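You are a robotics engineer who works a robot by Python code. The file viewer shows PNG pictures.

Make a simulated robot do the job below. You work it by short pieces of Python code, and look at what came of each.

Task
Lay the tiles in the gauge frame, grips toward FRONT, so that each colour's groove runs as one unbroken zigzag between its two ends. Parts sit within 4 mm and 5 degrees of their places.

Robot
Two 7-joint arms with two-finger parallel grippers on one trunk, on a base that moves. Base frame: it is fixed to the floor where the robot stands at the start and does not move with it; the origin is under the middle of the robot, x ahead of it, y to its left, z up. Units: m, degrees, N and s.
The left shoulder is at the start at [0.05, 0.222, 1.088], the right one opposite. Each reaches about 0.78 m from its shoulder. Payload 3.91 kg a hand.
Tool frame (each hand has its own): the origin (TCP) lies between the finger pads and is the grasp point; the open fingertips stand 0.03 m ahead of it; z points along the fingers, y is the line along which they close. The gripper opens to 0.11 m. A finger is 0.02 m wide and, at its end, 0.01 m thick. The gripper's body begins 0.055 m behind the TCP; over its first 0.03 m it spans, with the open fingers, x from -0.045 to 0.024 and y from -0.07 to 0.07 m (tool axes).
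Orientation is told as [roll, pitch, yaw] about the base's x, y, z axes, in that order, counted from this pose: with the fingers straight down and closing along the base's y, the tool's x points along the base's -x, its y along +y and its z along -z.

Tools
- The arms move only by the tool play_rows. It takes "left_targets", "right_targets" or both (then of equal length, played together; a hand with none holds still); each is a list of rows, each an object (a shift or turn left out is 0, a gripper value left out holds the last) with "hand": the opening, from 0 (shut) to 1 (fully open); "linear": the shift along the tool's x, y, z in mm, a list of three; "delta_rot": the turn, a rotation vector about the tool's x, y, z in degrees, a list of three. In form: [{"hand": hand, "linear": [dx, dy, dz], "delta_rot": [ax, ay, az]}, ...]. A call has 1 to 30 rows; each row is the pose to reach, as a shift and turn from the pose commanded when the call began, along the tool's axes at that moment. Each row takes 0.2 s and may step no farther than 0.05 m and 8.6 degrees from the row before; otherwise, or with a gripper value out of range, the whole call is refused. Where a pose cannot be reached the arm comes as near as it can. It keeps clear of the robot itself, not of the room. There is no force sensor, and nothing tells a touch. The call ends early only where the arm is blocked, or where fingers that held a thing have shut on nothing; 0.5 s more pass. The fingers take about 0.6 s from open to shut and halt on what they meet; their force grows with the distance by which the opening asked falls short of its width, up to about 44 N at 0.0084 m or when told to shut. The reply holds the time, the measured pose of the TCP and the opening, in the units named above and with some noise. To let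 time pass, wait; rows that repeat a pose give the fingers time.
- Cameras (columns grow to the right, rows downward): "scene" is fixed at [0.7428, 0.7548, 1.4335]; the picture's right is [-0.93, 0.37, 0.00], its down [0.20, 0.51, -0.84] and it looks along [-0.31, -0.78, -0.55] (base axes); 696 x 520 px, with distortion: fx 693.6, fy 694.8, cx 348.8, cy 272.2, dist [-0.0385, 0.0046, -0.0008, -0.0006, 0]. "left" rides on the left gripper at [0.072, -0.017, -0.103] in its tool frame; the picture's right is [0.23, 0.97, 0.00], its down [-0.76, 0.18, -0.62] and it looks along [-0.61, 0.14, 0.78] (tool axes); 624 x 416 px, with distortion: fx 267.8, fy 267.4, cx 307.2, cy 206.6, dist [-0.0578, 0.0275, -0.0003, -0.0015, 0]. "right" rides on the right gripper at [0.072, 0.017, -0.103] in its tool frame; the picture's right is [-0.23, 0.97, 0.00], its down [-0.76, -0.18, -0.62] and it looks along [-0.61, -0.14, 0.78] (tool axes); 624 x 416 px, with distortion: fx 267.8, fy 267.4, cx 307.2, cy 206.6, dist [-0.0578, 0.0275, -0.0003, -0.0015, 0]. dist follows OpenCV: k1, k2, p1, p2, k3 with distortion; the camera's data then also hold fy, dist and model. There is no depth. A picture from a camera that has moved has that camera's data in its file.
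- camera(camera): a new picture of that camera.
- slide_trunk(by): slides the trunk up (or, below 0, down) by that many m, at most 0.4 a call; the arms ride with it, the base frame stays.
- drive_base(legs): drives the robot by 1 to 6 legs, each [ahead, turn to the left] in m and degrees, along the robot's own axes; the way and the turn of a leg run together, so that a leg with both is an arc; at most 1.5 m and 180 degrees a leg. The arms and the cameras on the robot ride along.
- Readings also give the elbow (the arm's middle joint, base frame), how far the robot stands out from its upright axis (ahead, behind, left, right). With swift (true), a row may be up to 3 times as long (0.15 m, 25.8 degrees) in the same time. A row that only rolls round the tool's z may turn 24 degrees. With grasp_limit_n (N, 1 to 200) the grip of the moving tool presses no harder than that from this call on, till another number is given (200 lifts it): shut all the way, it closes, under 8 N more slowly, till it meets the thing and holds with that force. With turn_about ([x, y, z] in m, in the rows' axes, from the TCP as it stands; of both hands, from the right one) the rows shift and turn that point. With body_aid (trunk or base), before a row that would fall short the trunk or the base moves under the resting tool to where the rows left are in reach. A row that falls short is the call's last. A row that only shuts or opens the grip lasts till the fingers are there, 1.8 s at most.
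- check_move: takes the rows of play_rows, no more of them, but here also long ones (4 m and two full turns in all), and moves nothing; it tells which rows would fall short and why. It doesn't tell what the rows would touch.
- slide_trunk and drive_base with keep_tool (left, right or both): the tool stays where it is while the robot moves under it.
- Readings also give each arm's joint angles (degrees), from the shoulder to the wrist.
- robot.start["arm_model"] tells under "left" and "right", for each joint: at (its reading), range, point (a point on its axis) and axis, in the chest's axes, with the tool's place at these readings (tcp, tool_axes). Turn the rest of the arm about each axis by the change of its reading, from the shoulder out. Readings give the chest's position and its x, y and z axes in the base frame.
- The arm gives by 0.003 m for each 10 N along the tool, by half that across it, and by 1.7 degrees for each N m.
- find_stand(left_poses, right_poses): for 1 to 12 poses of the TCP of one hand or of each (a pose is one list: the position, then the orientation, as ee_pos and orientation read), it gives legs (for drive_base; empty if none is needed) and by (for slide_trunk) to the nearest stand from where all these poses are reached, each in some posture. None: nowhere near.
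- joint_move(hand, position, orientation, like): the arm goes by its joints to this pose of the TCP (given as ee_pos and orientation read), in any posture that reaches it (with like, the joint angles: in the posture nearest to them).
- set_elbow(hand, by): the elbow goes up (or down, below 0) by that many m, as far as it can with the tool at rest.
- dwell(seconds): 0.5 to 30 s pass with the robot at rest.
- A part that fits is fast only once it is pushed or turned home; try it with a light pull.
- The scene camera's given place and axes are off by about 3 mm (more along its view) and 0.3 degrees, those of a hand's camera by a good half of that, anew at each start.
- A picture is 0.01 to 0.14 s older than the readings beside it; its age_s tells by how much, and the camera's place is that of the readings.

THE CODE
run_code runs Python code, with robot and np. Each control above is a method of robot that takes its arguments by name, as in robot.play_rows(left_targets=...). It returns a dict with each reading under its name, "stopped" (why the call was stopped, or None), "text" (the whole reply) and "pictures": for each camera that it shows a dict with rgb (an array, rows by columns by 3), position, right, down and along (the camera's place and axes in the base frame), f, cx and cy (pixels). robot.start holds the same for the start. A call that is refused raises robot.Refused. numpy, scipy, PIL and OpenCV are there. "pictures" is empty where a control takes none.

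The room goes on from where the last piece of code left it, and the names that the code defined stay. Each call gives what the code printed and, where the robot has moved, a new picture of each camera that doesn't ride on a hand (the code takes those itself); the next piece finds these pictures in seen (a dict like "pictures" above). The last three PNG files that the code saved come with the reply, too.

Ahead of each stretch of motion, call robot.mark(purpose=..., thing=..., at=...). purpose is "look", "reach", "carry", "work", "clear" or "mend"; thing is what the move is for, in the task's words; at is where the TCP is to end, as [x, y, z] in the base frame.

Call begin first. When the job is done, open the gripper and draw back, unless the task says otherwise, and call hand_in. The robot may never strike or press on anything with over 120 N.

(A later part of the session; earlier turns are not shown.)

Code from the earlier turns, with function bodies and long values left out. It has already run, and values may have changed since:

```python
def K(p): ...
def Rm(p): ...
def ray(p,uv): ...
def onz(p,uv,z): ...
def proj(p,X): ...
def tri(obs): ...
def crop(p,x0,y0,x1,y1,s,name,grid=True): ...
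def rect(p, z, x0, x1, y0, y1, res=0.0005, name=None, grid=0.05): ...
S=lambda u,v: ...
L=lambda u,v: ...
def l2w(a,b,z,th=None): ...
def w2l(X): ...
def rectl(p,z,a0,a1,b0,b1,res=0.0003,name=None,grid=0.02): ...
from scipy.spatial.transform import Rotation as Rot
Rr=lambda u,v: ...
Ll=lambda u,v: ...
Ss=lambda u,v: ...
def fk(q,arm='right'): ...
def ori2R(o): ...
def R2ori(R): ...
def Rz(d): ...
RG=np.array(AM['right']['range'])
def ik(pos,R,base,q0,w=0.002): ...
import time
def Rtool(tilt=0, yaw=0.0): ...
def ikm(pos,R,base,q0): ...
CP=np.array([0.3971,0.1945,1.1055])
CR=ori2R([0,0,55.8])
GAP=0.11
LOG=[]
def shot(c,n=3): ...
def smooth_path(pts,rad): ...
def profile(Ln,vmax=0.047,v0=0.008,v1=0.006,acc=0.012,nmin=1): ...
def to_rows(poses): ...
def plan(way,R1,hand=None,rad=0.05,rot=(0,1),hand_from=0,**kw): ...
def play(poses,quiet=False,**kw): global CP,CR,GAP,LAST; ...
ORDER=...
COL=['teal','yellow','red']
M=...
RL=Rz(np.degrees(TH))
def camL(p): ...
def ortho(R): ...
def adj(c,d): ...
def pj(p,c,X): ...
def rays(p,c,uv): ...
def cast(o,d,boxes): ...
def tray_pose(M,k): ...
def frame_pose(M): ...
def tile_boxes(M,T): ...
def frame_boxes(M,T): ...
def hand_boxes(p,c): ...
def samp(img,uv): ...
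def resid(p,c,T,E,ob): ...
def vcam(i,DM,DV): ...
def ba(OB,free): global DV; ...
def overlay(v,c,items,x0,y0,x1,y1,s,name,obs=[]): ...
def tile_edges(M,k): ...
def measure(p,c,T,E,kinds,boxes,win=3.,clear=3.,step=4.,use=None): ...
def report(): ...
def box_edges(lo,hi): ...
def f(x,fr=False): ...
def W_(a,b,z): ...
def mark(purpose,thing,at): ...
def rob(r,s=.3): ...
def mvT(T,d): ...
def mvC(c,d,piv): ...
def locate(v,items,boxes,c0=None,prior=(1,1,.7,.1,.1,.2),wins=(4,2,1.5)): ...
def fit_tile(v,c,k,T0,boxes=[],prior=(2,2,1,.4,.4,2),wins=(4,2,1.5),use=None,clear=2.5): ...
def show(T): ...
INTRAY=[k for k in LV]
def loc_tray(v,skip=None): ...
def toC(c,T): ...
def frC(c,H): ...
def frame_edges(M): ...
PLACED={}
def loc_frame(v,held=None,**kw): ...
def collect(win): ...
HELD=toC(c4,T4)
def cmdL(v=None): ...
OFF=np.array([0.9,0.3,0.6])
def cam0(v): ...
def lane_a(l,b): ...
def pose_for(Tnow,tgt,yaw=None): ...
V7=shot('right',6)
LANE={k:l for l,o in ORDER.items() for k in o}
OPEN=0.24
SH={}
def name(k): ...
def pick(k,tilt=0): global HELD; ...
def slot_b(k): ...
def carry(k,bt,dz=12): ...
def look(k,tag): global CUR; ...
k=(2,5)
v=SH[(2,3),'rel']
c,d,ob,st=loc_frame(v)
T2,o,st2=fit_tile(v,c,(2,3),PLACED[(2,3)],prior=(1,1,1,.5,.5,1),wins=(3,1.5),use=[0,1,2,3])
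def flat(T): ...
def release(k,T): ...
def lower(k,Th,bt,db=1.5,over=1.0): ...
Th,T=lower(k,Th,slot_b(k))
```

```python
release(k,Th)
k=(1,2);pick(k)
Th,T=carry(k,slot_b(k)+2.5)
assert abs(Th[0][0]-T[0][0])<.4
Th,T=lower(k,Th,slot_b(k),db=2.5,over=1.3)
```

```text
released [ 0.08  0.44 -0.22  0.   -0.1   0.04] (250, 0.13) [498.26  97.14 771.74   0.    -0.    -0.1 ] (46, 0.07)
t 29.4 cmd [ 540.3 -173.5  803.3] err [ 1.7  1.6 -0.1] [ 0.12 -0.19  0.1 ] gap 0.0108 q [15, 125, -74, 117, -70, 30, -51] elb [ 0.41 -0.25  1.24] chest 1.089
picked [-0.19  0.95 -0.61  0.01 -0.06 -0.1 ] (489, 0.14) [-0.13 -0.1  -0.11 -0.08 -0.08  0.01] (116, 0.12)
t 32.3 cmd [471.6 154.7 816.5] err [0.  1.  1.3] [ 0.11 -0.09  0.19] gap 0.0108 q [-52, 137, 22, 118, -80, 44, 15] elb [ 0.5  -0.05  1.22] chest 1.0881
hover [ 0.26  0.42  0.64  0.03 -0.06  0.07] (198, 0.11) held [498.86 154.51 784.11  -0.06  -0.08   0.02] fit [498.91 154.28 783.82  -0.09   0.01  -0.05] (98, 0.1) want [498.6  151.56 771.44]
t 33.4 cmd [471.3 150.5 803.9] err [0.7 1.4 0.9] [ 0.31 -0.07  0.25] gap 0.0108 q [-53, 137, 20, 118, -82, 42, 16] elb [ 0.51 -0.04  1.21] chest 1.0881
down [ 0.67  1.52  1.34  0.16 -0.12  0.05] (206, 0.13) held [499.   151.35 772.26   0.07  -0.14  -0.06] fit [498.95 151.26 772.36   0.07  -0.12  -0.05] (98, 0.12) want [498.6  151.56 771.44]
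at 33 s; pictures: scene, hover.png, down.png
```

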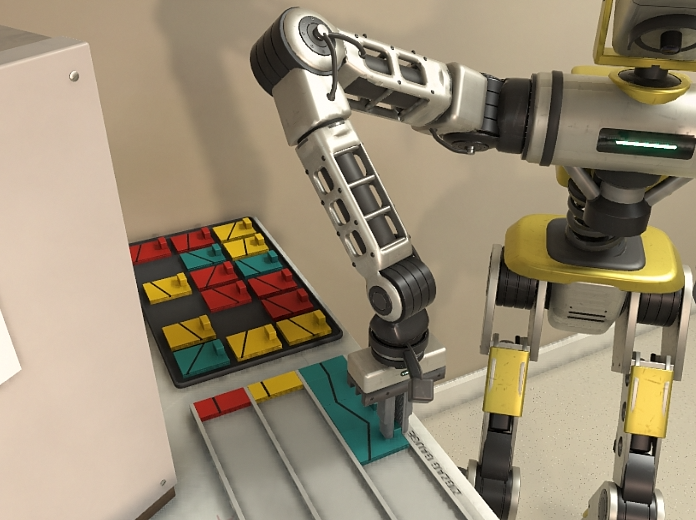

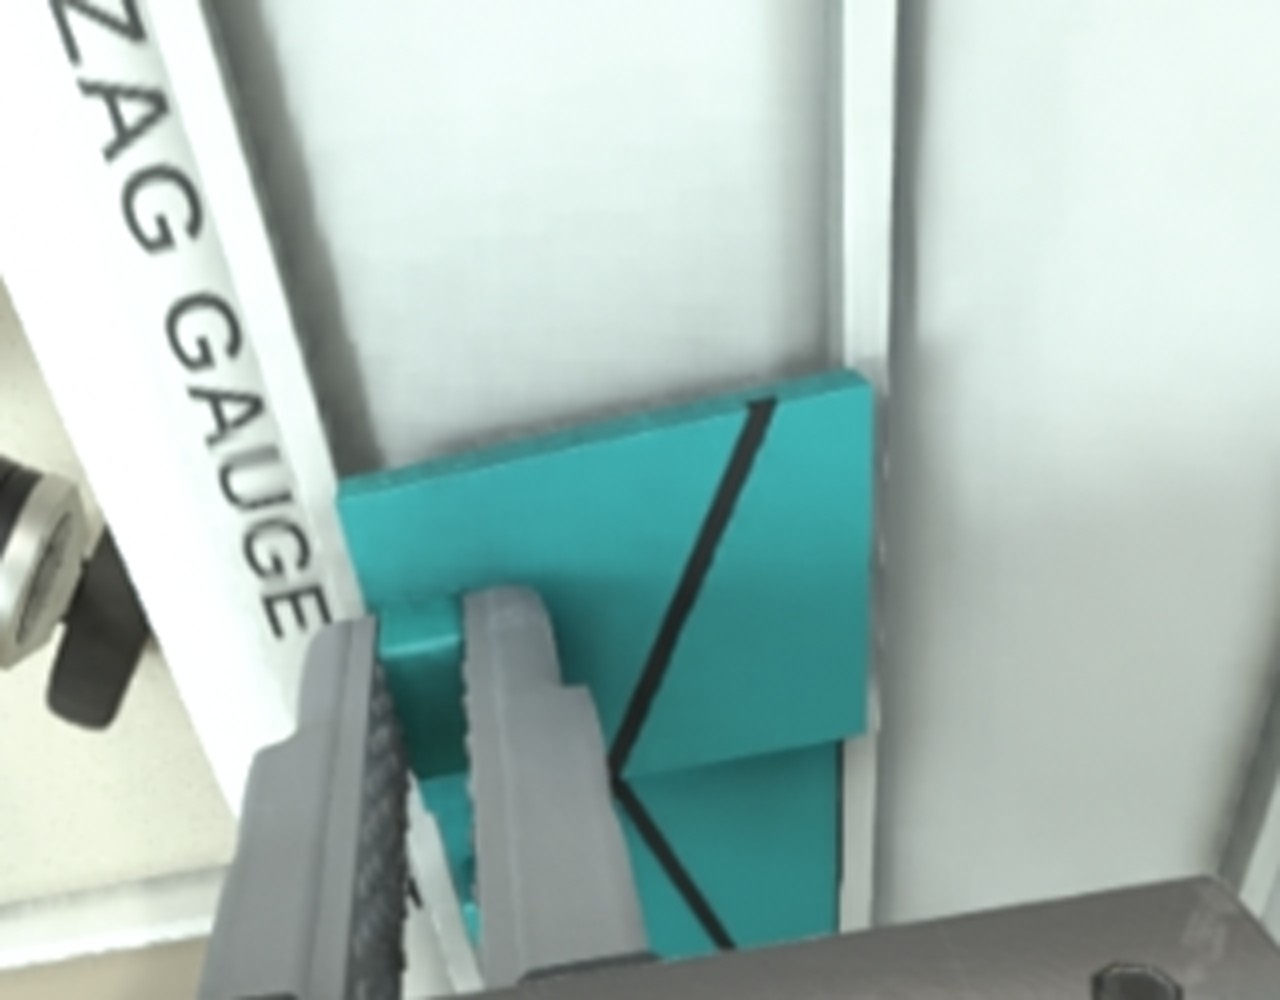

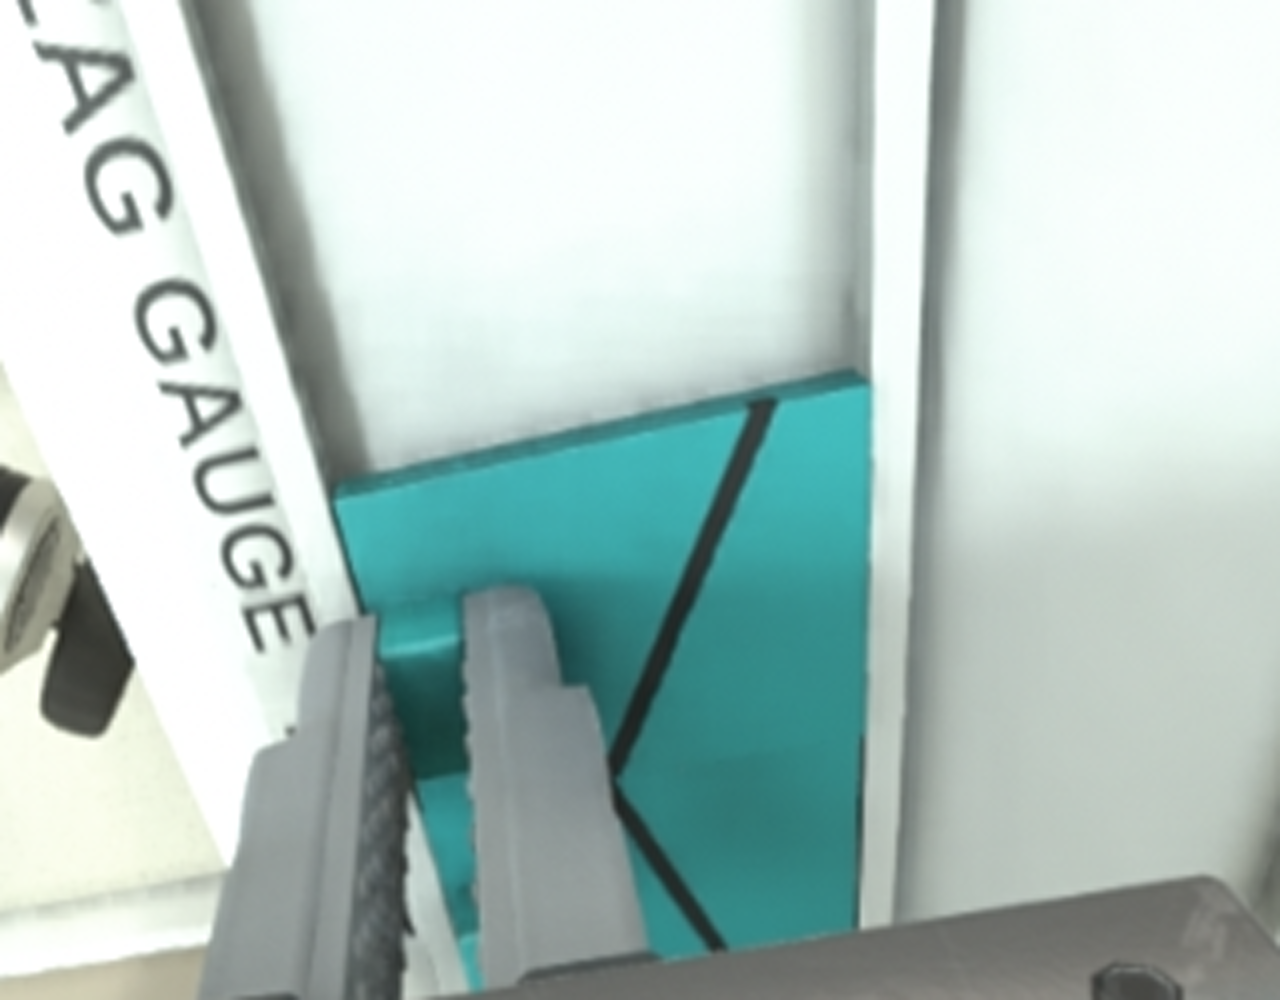

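```python
def gp(k,z): 
    t=tray_pose(M,k)[0];return (W_(t[0]-27,t[1],z),Rtool(0),None)
def sp(k,z): return (W_(lane_a(LANE[k],slot_b(k))-27,slot_b(k),z),Rtool(0),None)
for kk in [(1,5),(2,1),(0,4),(2,4),(1,1),(1,4),(0,3)]:
    print(kk,robot.check_move(right_targets=to_rows([(CP+[0,0,.04],CR,None),gp(kk,845),gp(kk,803),gp(kk,855),sp(kk,855),sp(kk,817),sp(kk,805)]))['text'])
```

```text
(1, 5) every row is in reach
(2, 1) right hand would fall short: row 7 (row 7: joint 1, 2 at its end (1 is at the shoulder); short by 0.012 m and 0.0 degrees; another posture of the arm reaches the last pose; with body_aid the robot looks for a place from which the rows are in reach)
(0, 4) right hand would fall short: row 5, 6, 7 (row 5: joint 1, 2 at its end (1 is at the shoulder); short by 0.031 m and 0.0 degrees; another posture of the arm reaches the last pose; with body_aid the robot looks for a place from which the rows are in reach)
(2, 4) every row is in reach
(1, 1) every row is in reach
(1, 4) every row is in reach
(0, 3) right hand would fall short: row 5, 6, 7 (row 5: joint 1, 2 at its end (1 is at the shoulder); short by 0.054 m and 0.0 degrees; another posture of the arm reaches the last pose; with body_aid the robot looks for a place from which the rows are in reach)
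at 33 s; pictures: scene
```

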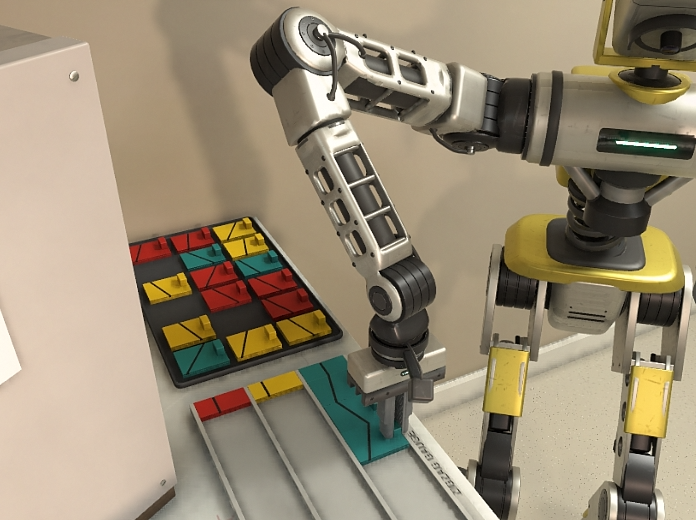

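```python
def carry_plan(k,bt,dz=12,via=None):
    p,R=cmdL();T=frC(cam0({'CP':CP,'CR':CR}),HELD)
    e,Re=pose_for(T,[lane_a(LANE[k],bt)-.3,bt,M['fz']+dz],M['fth']);el=w2l(e)*1000;z=p[2]+52
    if via is None: return plan([W_(p[0],p[1],z),W_(el[0],el[1],z),e],Re,rad=[(0.03,0.05),(0.05,0.025)])
    return plan([W_(p[0],p[1],z),W_(via[0],via[1],z),W_(el[0],el[1],z),e],Re,rad=[(0.03,0.05),0.2,(0.05,0.025)])
def carry(k,bt,dz=12,via=None):
    ps=carry_plan(k,bt,dz,via)
    t=robot.check_move(right_targets=to_rows(ps+[(ps[-1][0]-[0,0,0.013],ps[-1][1],None)]))['text']
    assert t.startswith('every row'),t
    mark('carry',name(k),ps[-1][0]-[0,0,(dz-.5)/1000])
    play(ps)
    return look(k,'hover')
release(k,Th)
k=(1,5);pick(k)
Th,T=carry(k,slot_b(k)+2.5)
assert abs(Th[0][0]-T[0][0])<.4
Th,T=lower(k,Th,slot_b(k),db=2.5,over=1.3)
```

```text
released [ 1.42 -1.18 -0.81 -0.07  0.01 -0.26] (231, 0.11) [498.94 150.6  771.74   0.     0.    -0.03] (56, 0.07)
t 38.0 cmd [ 540.  -373.1  803.3] err [ 0.3  1.5 -0.3] [-0.09 -0.11 -0.1 ] gap 0.0106 q [48, 128, -109, 90, -52, 43, -100] elb [ 0.34 -0.32  1.2 ] chest 1.0892
picked [-1.78  1.47 -0.66 -0.13  0.12 -0.16] (392, 0.15) [-1.59 -0.3  -0.07 -0.08  0.05  0.  ] (120, 0.13)
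t 42.0 cmd [471.2 209.4 816.3] err [ 0.7 -0.1 -0.3] [-0.09 -0.11  0.04] gap 0.0106 q [-60, 142, 33, 109, -76, 49, 14] elb [ 0.51 -0.01  1.19] chest 1.0889
hover [ 0.25  0.   -0.8  -0.08 -0.    0.08] (205, 0.16) held [498.59 208.12 782.64  -0.03  -0.06   0.03] fit [498.61 207.83 782.38   0.03  -0.02   0.03] (102, 0.13) want [498.64 205.58 771.44]
t 43.1 cmd [471.3 205.6 805.2] err [ 1.8 -1.2  1.3] [0.   0.   0.31] gap 0.0106 q [-61, 141, 32, 109, -77, 47, 15] elb [ 0.51 -0.01  1.19] chest 1.0889
down [ 0.3  -0.    0.13 -0.02 -0.02  0.11] (211, 0.13) held [498.7  204.3  772.48   0.03  -0.09  -0.02] fit [498.79 204.25 772.92   0.08  -0.3    0.09] (103, 0.13) want [498.64 205.58 771.44]
at 43 s; pictures: scene, hover.png, down.png
```

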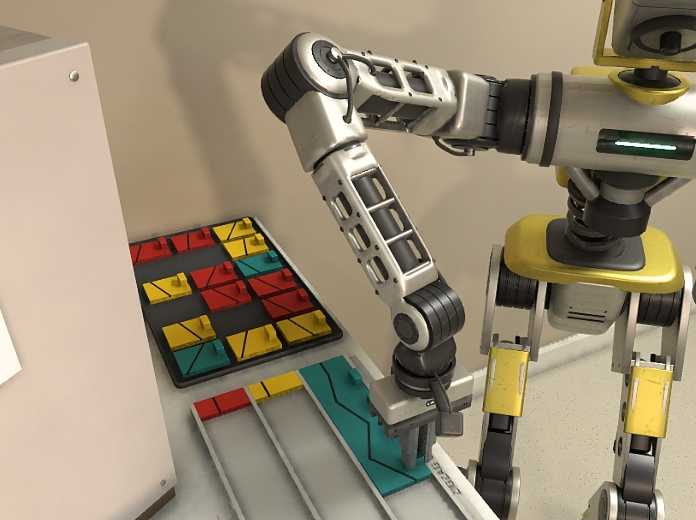

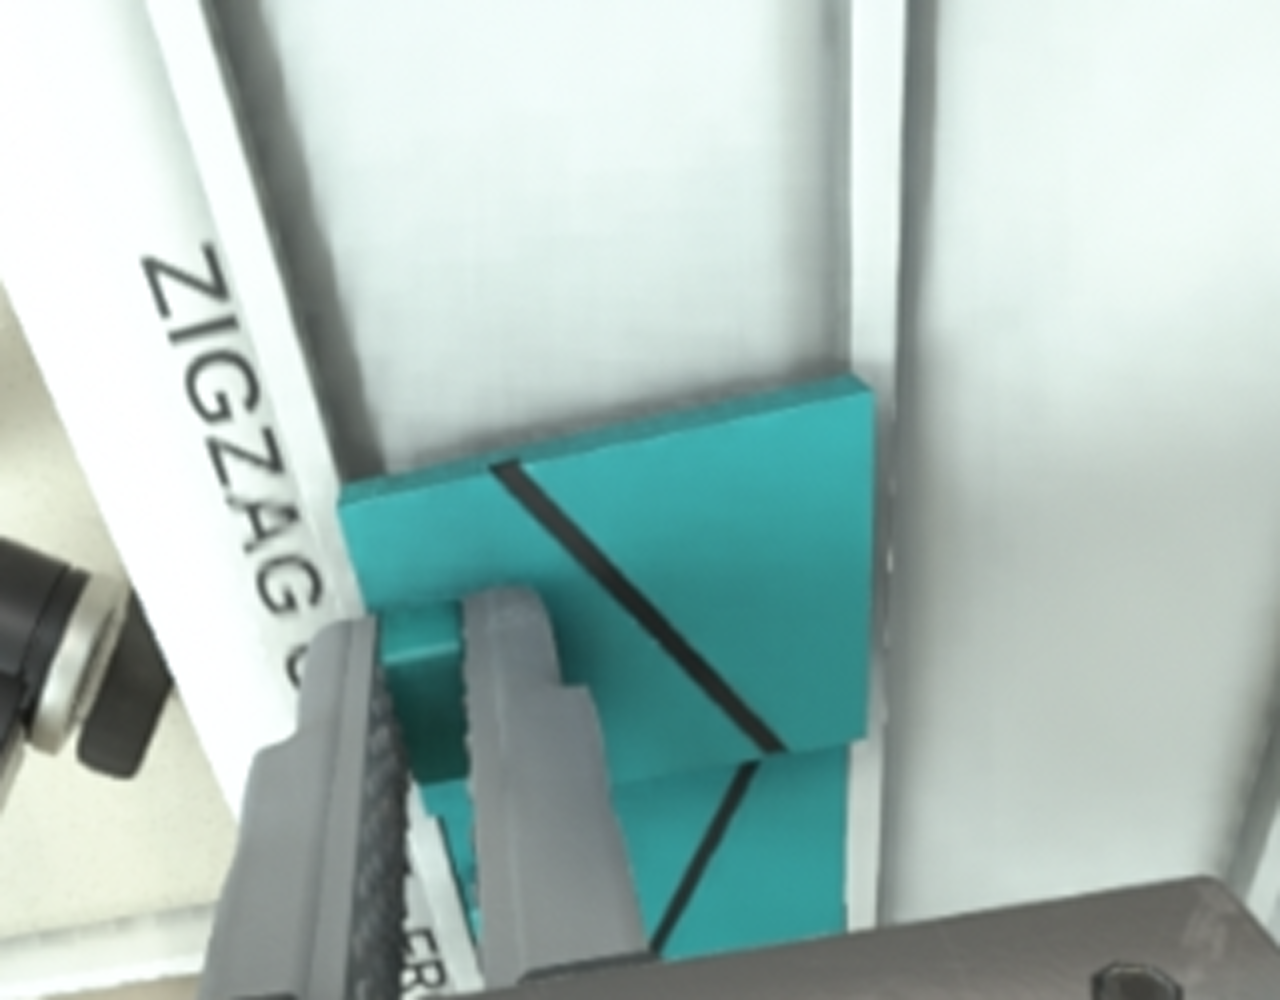

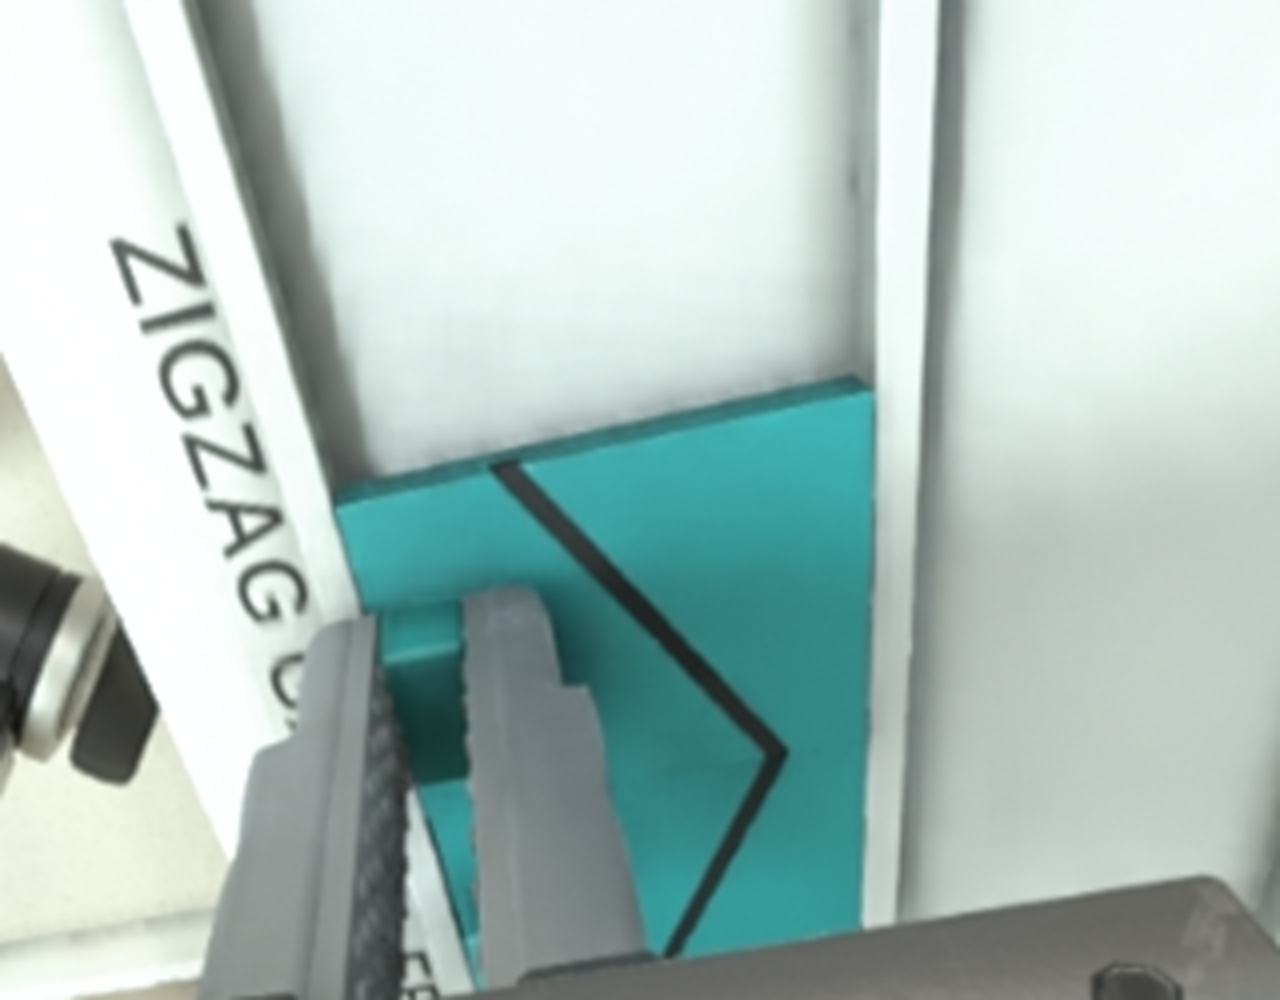

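```python
WP=53.8
def slot_b(k):
    o=ORDER[LANE[k]];return M['fb']+WP*(5-o.index(k)+.5)
release(k,Th)
k=(2,1);pick(k)
for via in (None,(600,100),(630,150),(620,230)):
    ps=carry_plan(k,slot_b(k)+2.5,12,via)
    print(via,robot.check_move(right_targets=to_rows(ps+[(ps[-1][0]-[0,0,0.013],ps[-1][1],None)]))['text'])
```

```text
released [ 0.78 -0.   -0.58  0.04 -0.01 -0.35] (213, 0.13) [499.11 205.04 771.74   0.    -0.     0.  ] (51, 0.11)
t 47.3 cmd [ 622.5 -107.1  803.3] err [ 0.3 -0.2 -0.2] [0.1  0.01 0.1 ] gap 0.0106 q [10, 111, -51, 101, -72, 48, -46] elb [ 0.45 -0.24  1.18] chest 1.0887
picked [ 0.04 -1.41 -0.11 -0.02  0.03 -0.08] (199, 0.15) [ 0.12  0.01  0.1  -0.08 -0.23  0.02] (120, 0.1)
None every row is in reach
(600, 100) every row is in reach
(630, 150) every row is in reach
(620, 230) every row is in reach
at 47 s; pictures: scene
```

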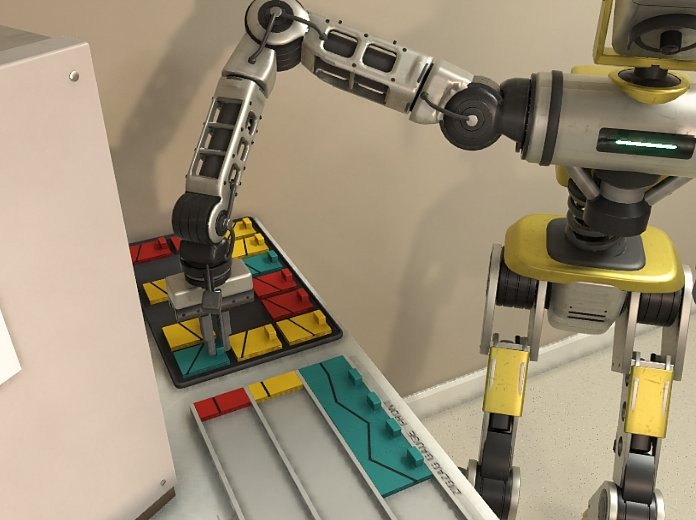

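```python
Th,T=carry(k,slot_b(k)+2.5)
```

```text
t 50.8 cmd [471.4 259.3 816.7] err [ 1.4 -0.9  0.9] [0.09 0.11 0.19] gap 0.0106 q [-66, 147, 40, 99, -72, 53, 12] elb [0.5  0.03 1.18] chest 1.0876
hover [ 0.64 -0.   -0.14  0.    0.06  0.03] (213, 0.13) held [499.02 261.11 783.28  -0.06  -0.21  -0.02] fit [499.08 260.82 782.99  -0.09  -0.05  -0.1 ] (101, 0.1) want [498.68 258.59 771.44]
at 51 s; pictures: scene, hover.png
```

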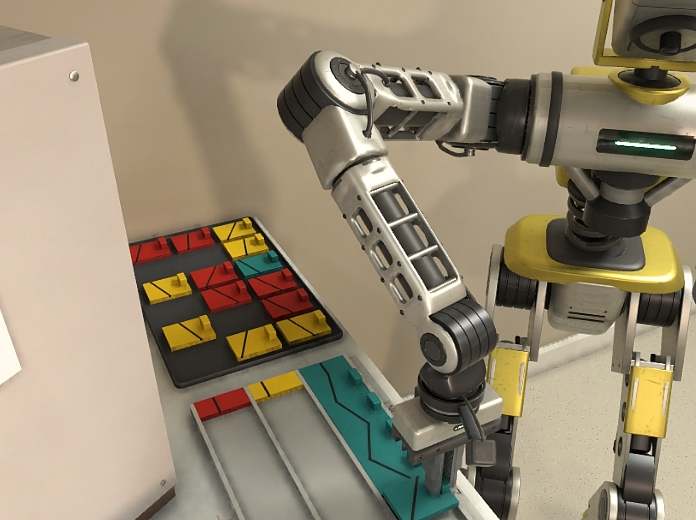

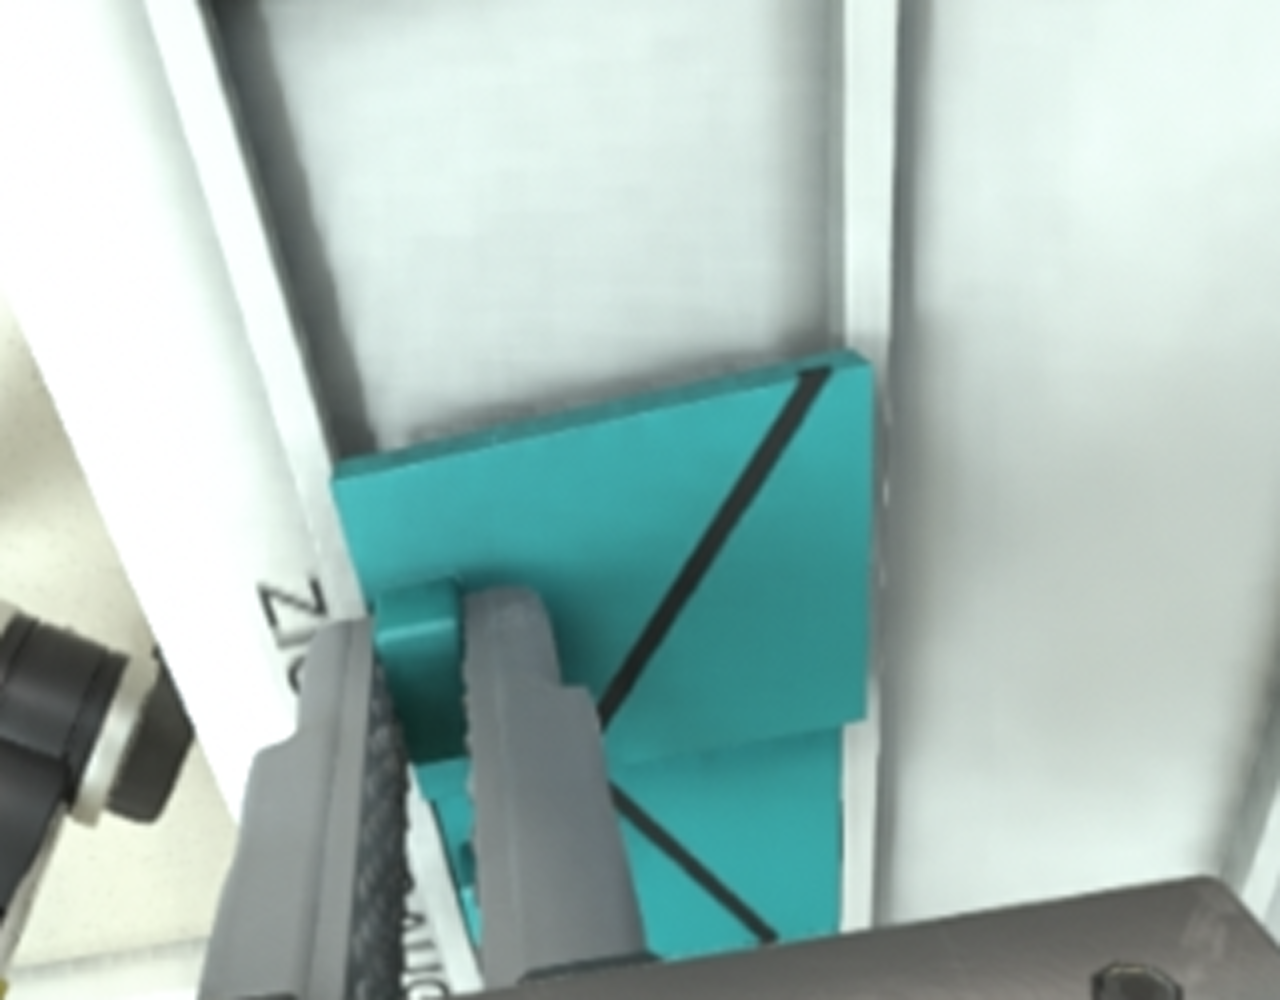

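```python
Th,T=lower(k,Th,slot_b(k),db=2.5,over=1.6)
crop(SH[k,'down'],160,0,400,130,5,'a.png')
```

```text
t 51.2 cmd [471.  255.2 805. ] err [ 1.2  3.7 12.3] [0.09 0.11 0.21] gap 0.0106 q [-66, 147, 40, 99, -72, 53, 12] elb [0.5  0.03 1.17] chest 1.0876
clock: 51.2
left_ee_pos: [0.1811, 0.4113, 1.0745]
left_orientation: [0.0, 0.1, 55.8]
left_finger_gap: 0.1099
left_joint angles: [99.1, 25.0, -66.7, 98.4, -76.7, 115.2, -101.9]
left_elbow: [-0.0679, 0.4921, 1.1401]
right_ee_pos: [0.4489, 0.2975, 0.8173]
right_orientation: [-0.1, 0.1, -85.1]
right_finger_gap: 0.0106
right_joint angles: [-66.4, 146.8, 40.1, 99.1, -72.2, 52.6, 12.0]
right_elbow: [0.4978, 0.072, 1.1724]
right hand out of reach, approached as far as the arm can: row 2 (row 2: joint 1, 2 at its end (1 is at the shoulder); short by 0.007 m and 0.0 degrees)
right joints allow a turn about the tool's z of: [160.0, -180.0]
trunk travel left (down, up): [-0.33, 0.152]
robot x, y, heading: [0.0238, 0.0394, 56.3]
stands out: [0.546, 0.293, 0.398, 0.448]
chest position: [0.0254, 0.0383, 1.0876]
chest axes: [[0.5614, 0.8275, -0.0001], [-0.8275, 0.5614, 0.0], [0.0001, 0.0, 1.0]]
Traceback (most recent call last):
  File "code34", line 2, in <module>
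    Th,T=lower(k,Th,slot_b(k),db=2.5,over=1.6)
         ~~~~~^^^^^^^^^^^^^^^^^^^^^^^^^^^^^^^^
  File "code28", line 14, in lower
    play(ps)
    ~~~~^^^^
  File "code14", line 53, in play
    print(r['text']);raise RuntimeError('stopped: %s'%r['stopped'])
                     ^^^^^^^^^^^^^^^^^^^^^^^^^^^^^^^^^^^^^^^^^^^^^^
RuntimeError: stopped: None
at 51 s; pictures: scene
```

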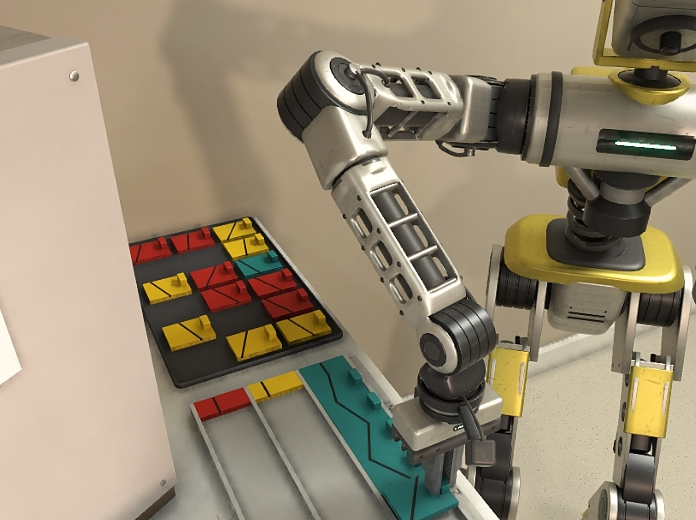

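```python
CP,CR=SH[k,'hover']['CP'].copy(),SH[k,'hover']['CR'].copy();LOG.pop()
Th,T=look(k,'hover2')
for d in ([0,0,-13],[0,0,-6],[0,-1,-6],[0,-2,-6],[0,-4,-12],[0,0,5]):
    print(d,robot.check_move(right_targets=to_rows([(CP+RL@np.array(d)/1000,CR,None)]))['text'])
qn=np.array(LAST['right_joint angles'])
for z,h in((1.0876,55.85),(1.06,55.85),(1.03,55.85),(1.0876,62)):
    base=np.array([0.0254,0.0383,z,h]);print(base)
    for kk in [(2,1),(0,4),(2,4),(1,1),(1,3),(1,4),(0,3)]:
        q,e,el=ikm(sp(kk,805)[0],Rtool(0),base,qn);print('  ',kk,np.round(q),round(e,4))
```

```text
hover2 [ 0.53 -0.   -0.93  0.01  0.09  0.03] (219, 0.13) held [498.92 261.1  782.47  -0.06  -0.18  -0.02] fit [498.99 260.81 782.16  -0.08  -0.04  -0.07] (103, 0.11) want [498.68 258.59 771.44]
[0, 0, -13] right hand would fall short: row 1 (row 1: joint 1, 2 at its end (1 is at the shoulder); short by 0.01 m and 0.0 degrees; another posture of the arm reaches the last pose; with body_aid the robot looks for a place from which the rows are in reach)
[0, 0, -6] right hand would fall short: row 1 (row 1: joint 1, 2 at its end (1 is at the shoulder); short by 0.004 m and 0.0 degrees; another posture of the arm reaches the last pose; with body_aid the robot looks for a place from which the rows are in reach)
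[0, -1, -6] every row is in reach
[0, -2, -6] every row is in reach
[0, -4, -12] right hand would fall short: row 1 (row 1: joint 1, 2 at its end (1 is at the shoulder); short by 0.007 m and 0.0 degrees; another posture of the arm reaches the last pose; with body_aid the robot looks for a place from which the rows are in reach)
[0, 0, 5] every row is in reach
[ 0.0254  0.0383  1.0876 55.85  ]
   (2, 1) [-66. 147.  38. 100. -72.  50.  12.] 0.007
   (0, 4) [-66. 147.  41.  97. -71.  51.  11.] 0.0457
   (2, 4) [-66. 147.  32.  87. -61.  50.  -7.] 0.0088
   (1, 1) [-66. 147.  36.  86. -62.  51.  -5.] 0.0474
   (1, 3) [-66. 143.  24.  76. -50.  50. -26.] 0.0
   (1, 4) [-66. 147.  26.  75. -49.  50. -24.] 0.0273
   (0, 3) [-66. 147.  31.  75. -53.  50. -19.] 0.0636
[ 0.0254  0.0383  1.06   55.85  ]
   (2, 1) [-66. 145.  43. 100. -73.  56.  12.] 0.0
   (0, 4) [-66. 147.  45.  96. -70.  56.  10.] 0.0328
   (2, 4) [-66. 145.  38.  86. -63.  56.  -6.] 0.0
   (1, 1) [-66. 147.  40.  84. -62.  56.  -5.] 0.0346
   (1, 3) [-65. 138.  31.  78. -58.  57. -22.] 0.0
   (1, 4) [-66. 147.  29.  71. -50.  56. -24.] 0.014
   (0, 3) [-66. 147.  34.  73. -54.  55. -19.] 0.0515
[ 0.0254  0.0383  1.03   55.85  ]
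   (2, 1) [-62. 144.  45. 101. -71.  60.  11.] 0.0
   (0, 4) [-66. 147.  50.  94. -70.  62.  10.] 0.0208
   (2, 4) [-64. 143.  41.  87. -64.  62.  -5.] 0.0
   (1, 1) [-66. 147.  44.  81. -63.  62.  -6.] 0.0228
   (1, 3) [-61. 137.  32.  79. -59.  61. -22.] 0.0
   (1, 4) [-66. 147.  33.  68. -51.  62. -24.] 0.0018
   (0, 3) [-66. 147.  38.  70. -55.  61. -20.] 0.0403
[ 0.0254  0.0383  1.0876 62.    ]
   (2, 1) [-64. 139.  34. 105. -76.  50.  16.] 0.0
   (0, 4) [-66. 147.  36.  95. -68.  50.  12.] 0.0089
   (2, 4) [-64. 138.  31.  91. -66.  51.  -3.] 0.0
   (1, 1) [-66. 147.  29.  82. -56.  50.  -7.] 0.011
   (1, 3) [-61. 132.  22.  83. -59.  51. -21.] 0.0
   (1, 4) [-66. 144.  20.  72. -44.  50. -27.] 0.0
   (0, 3) [-66. 147.  22.  71. -44.  50. -24.] 0.0296
at 51 s; pictures: scene, hover2.png
```

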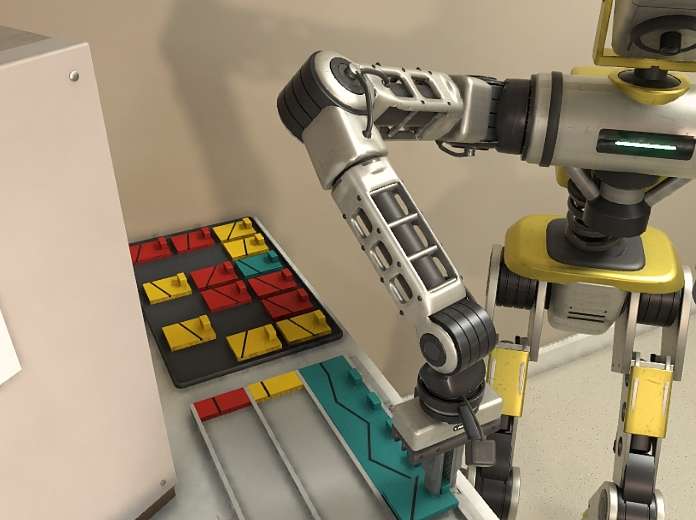

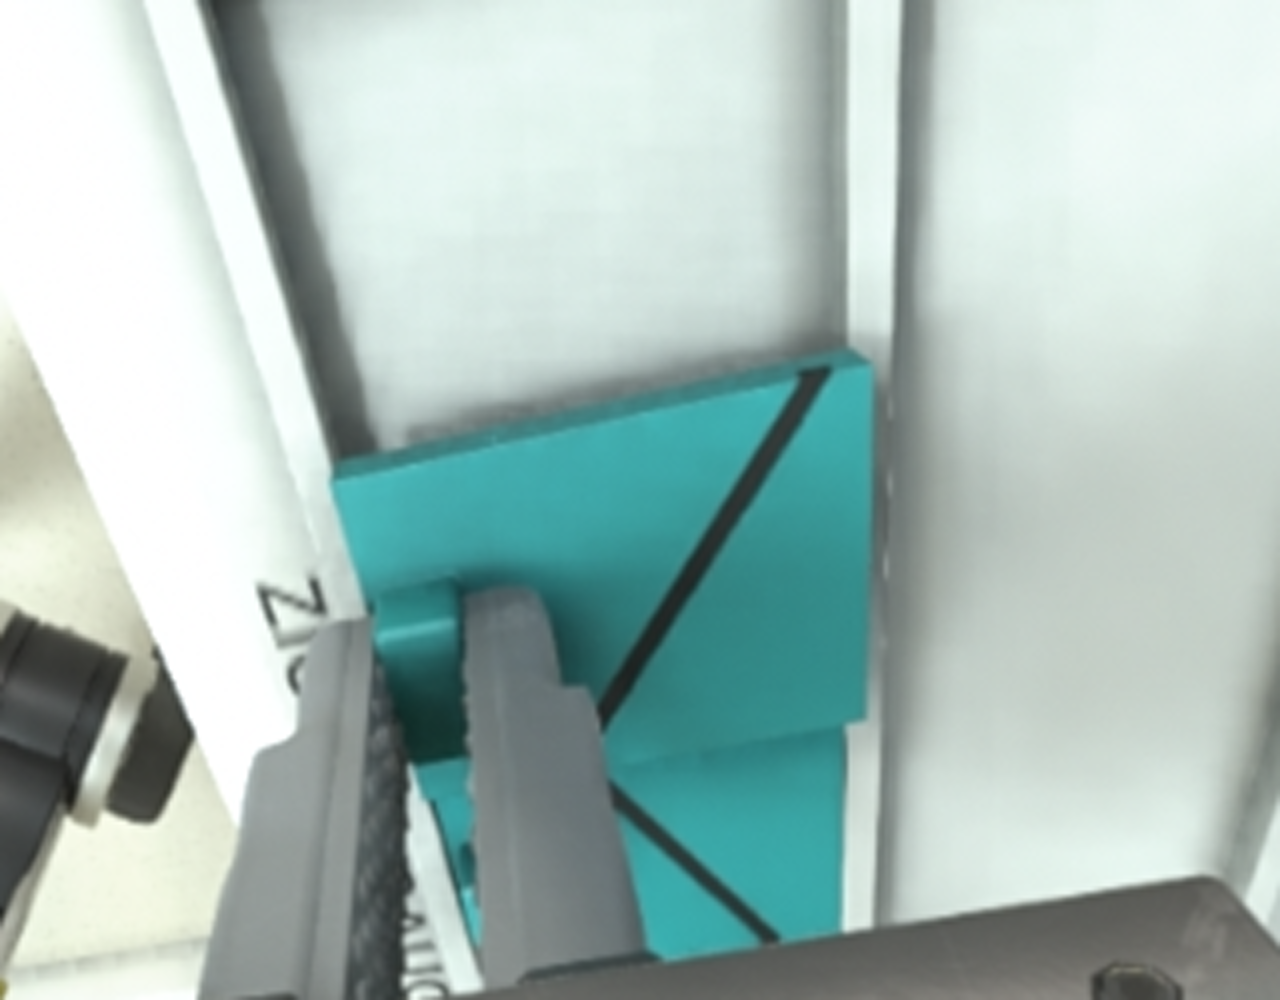

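```python
from scipy.optimize import minimize
def margin(pos,R,base,q0):
    Rb=Rz(base[3]);pc=Rb.T@(np.array(pos)-base[:3]);Rc=Rb.T@R
    def eq(x):
        p,Rq,_=fk(x[:7]*57.3);return np.r_[(p-pc)*3,Rot.from_matrix(Rq@Rc.T).as_rotvec()]
    s=minimize(lambda x:-x[7],np.r_[q0/57.3,0],jac=lambda x:np.r_[np.zeros(7),-1],constraints=[{'type':'eq','fun':eq},{'type':'ineq','fun':lambda x:np.r_[x[:7]-RG[:,0]/57.3-x[7],RG[:,1]/57.3-x[:7]-x[7],x[1]-95/57.3]}],method='SLSQP',options={'maxiter':40})
    return s.x[7]*57.3 if np.abs(eq(s.x)).max()<1e-3 else -99,s.x[:7]*57.3
qt=np.array([40,128,-109,90,-52,43,-100.]);t=time.time()
for z in(1.0876,1.04):
  for h in(64,68,72):
    base=np.array([0.0254,0.0383,z,h]);o=[]
    for kk in [(0,1),(0,2),(0,3),(0,4),(0,5),(0,6),(2,6)]:
        o.append(round(margin(gp(kk,850)[0],Rtool(12 if kk[1]==6 else 0),base,qt)[0]))
    o2=[round(margin(sp(kk,805)[0],Rtool(0),base,qn)[0],1) for kk in[(0,4),(1,1),(0,3)]]
    print(z,h,o,o2,round(time.time()-t))
base=np.array([0.0254,0.0383,1.0876,70])
for kk in [(0,1),(0,2),(0,3),(0,4),(0,5),(0,6),(1,6),(2,6)]:
    m,q=margin(gp(kk,850)[0],Rtool(12 if kk[1]==6 else 0),base,qt);print(kk,round(m),q.round(),w2l(Rz(70)@fk(q)[2][3]+base[:3]))
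```

```text
1.0876 64 [2, 2, 6, 9, 12, 14, 27] [np.float64(0.5), np.float64(0.0), np.float64(-4.4)] 0
1.0876 68 [1, 3, 6, 9, 11, 8, 22] [np.float64(4.5), np.float64(4.2), np.float64(-0.3)] 0
1.0876 72 [1, 4, 6, 8, 6, 4, 18] [np.float64(8.7), np.float64(8.6), np.float64(3.9)] 1
1.04 64 [0, -8, -1, 4, 8, 11, 30] [np.float64(4.7), np.float64(4.5), np.float64(0.6)] 1
1.04 68 [-8, -5, 1, 4, 7, 9, 22] [np.float64(9.2), np.float64(9.2), np.float64(5.3)] 1
1.04 72 [-9, -3, 1, 4, 6, 4, 18] [np.float64(14.0), np.float64(14.4), np.float64(10.4)] 1
(0, 1) 0 [   1.  147.  -90.  141.  -10.    5. -105.] [ 0.4138 -0.0911  1.3248]
(0, 2) 4 [  -2.  143. -104.  134.   43.   15. -168.] [ 0.4273 -0.0909  1.315 ]
(0, 3) 6 [   7.  141. -118.  124.   31.   20. -166.] [ 0.4194 -0.1295  1.304 ]
(0, 4) 8 [  17.  139. -129.  111.   22.   27. -164.] [ 0.4091 -0.1665  1.2879]
(0, 5) 8 [  30.  139. -139.   97.   10.   34. -158.] [ 0.3871 -0.2081  1.2664]
(0, 6) 6 [  39.  141. -141.   90.  -14.   27. -141.] [ 0.3663 -0.2322  1.2524]
(1, 6) 13 [  43.  134. -134.   76.  -23.   37. -127.] [ 0.3939 -0.2358  1.2233]
(2, 6) 20 [  58.  127. -127.   54.  -42.   54. -116.] [ 0.4117 -0.2507  1.1657]
at 51 s; pictures: none, as the robot has not moved
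```

```python
mark('carry',name(k),CP-[0,0,0.011])
r=robot.drive_base(legs=[[0,5]],keep_tool='right');print(r['text']);LAST=r
print(w2l(np.array(r['right_ee_pos'])-CP)*1000)
Th,T=look(k,'hover3');print(w2l(SH[k,'hover3']['position']-SH[k,'hover2']['position'])*1000)
```

```text
clock: 52.9
left_ee_pos: [0.1468, 0.4229, 1.0762]
left_orientation: [0.0, 0.0, 60.8]
left_finger_gap: 0.1099
left_joint angles: [99.0, 24.9, -66.6, 98.4, -76.7, 115.3, -101.9]
left_elbow: [-0.1053, 0.4791, 1.1366]
right_ee_pos: [0.4484, 0.2973, 0.8174]
right_orientation: [-0.1, 0.1, -85.1]
right_finger_gap: 0.0106
right_joint angles: [-62.6, 140.1, 35.4, 104.4, -74.6, 51.2, 14.9]
right_elbow: [0.5102, 0.0765, 1.1831]
trunk travel left (down, up): [-0.33, 0.153]
robot x, y, heading: [0.0252, 0.0371, 61.2]
stands out: [0.527, 0.293, 0.398, 0.479]
chest position: [0.0254, 0.0383, 1.0876]
chest axes: [[0.4861, 0.8739, 0.0], [-0.8739, 0.4861, 0.0], [0.0, 0.0, 1.0]]
[ 0.3483 -0.5382  0.6854]
hover3 [-0.02  0.   -1.3   0.1   0.24 -0.09] (221, 0.15) held [498.37 261.05 782.03   0.03  -0.03  -0.14] fit [498.45 260.78 781.73  -0.     0.09  -0.18] (101, 0.12) want [498.68 258.59 771.44]
[ 0.3735 -0.3324  0.4   ]
at 53 s; pictures: scene, hover3.png
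```

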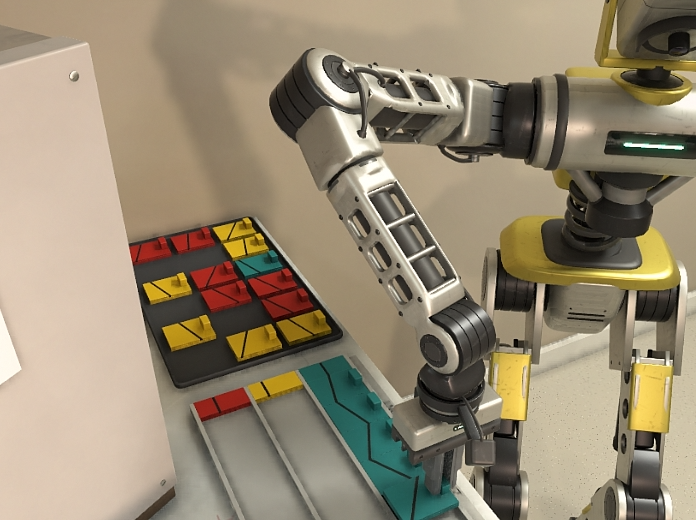

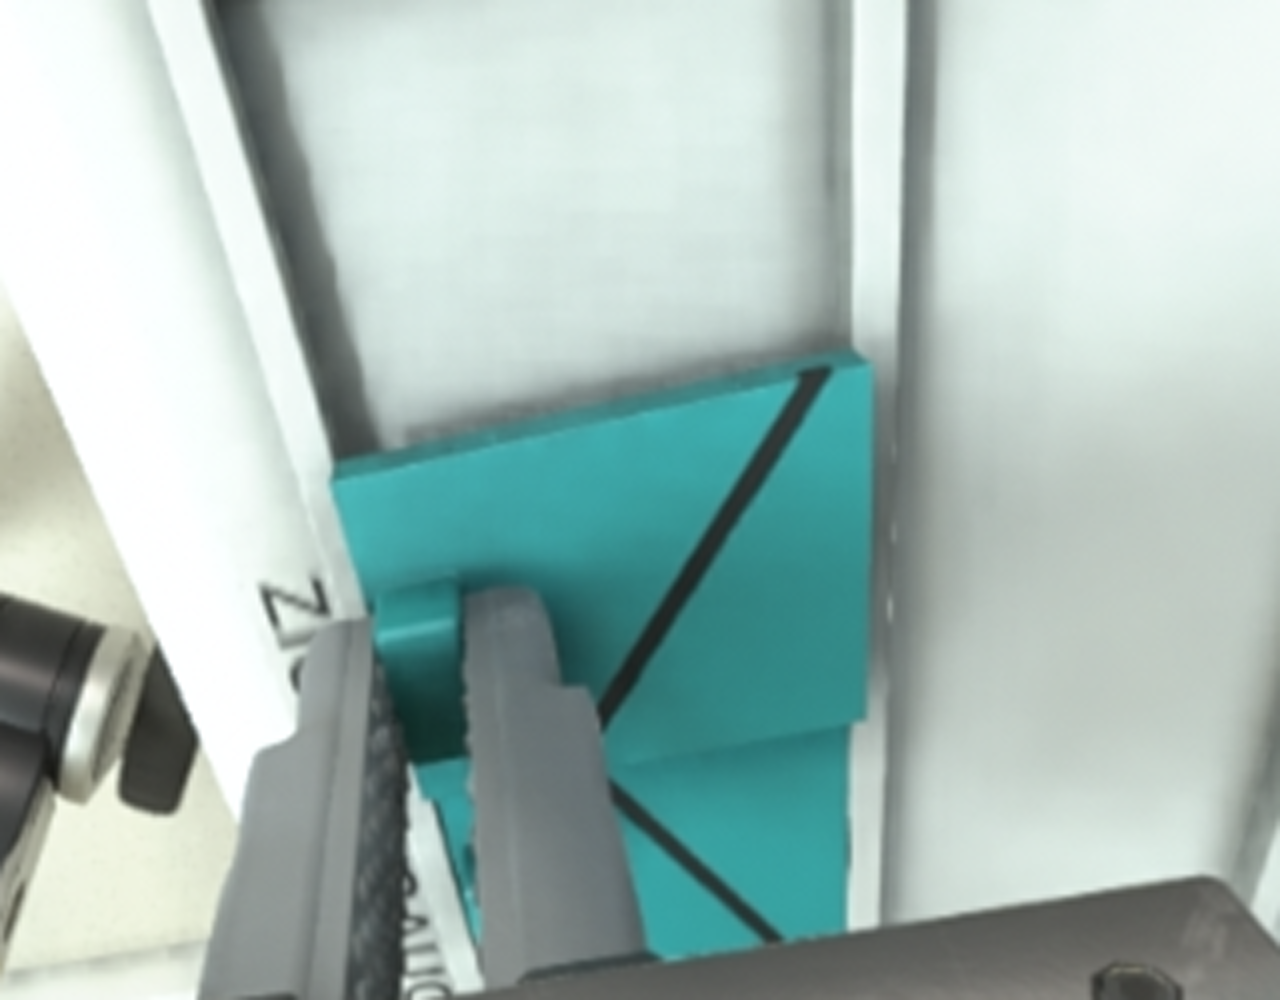

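```python
Th,T=lower(k,Th,slot_b(k),db=2.5,over=1.6)
crop(SH[k,'down'],160,0,400,130,5,'a.png')
```

```text
t 54.0 cmd [471.7 255.2 806.2] err [0.  2.2 2.1] [0.59 0.15 0.19] gap 0.0106 q [-64, 140, 35, 105, -76, 50, 15] elb [0.52 0.03 1.18] chest 1.0877
down [ 0.07 -0.    0.56  0.26  0.15 -0.11] (217, 0.13) held [498.78 256.97 773.44   0.19  -0.11  -0.07] fit [498.67 256.88 773.66   0.24  -0.06  -0.07] (102, 0.12) want [498.68 258.59 771.44]
at 54 s; pictures: scene, down.png, a.png
```

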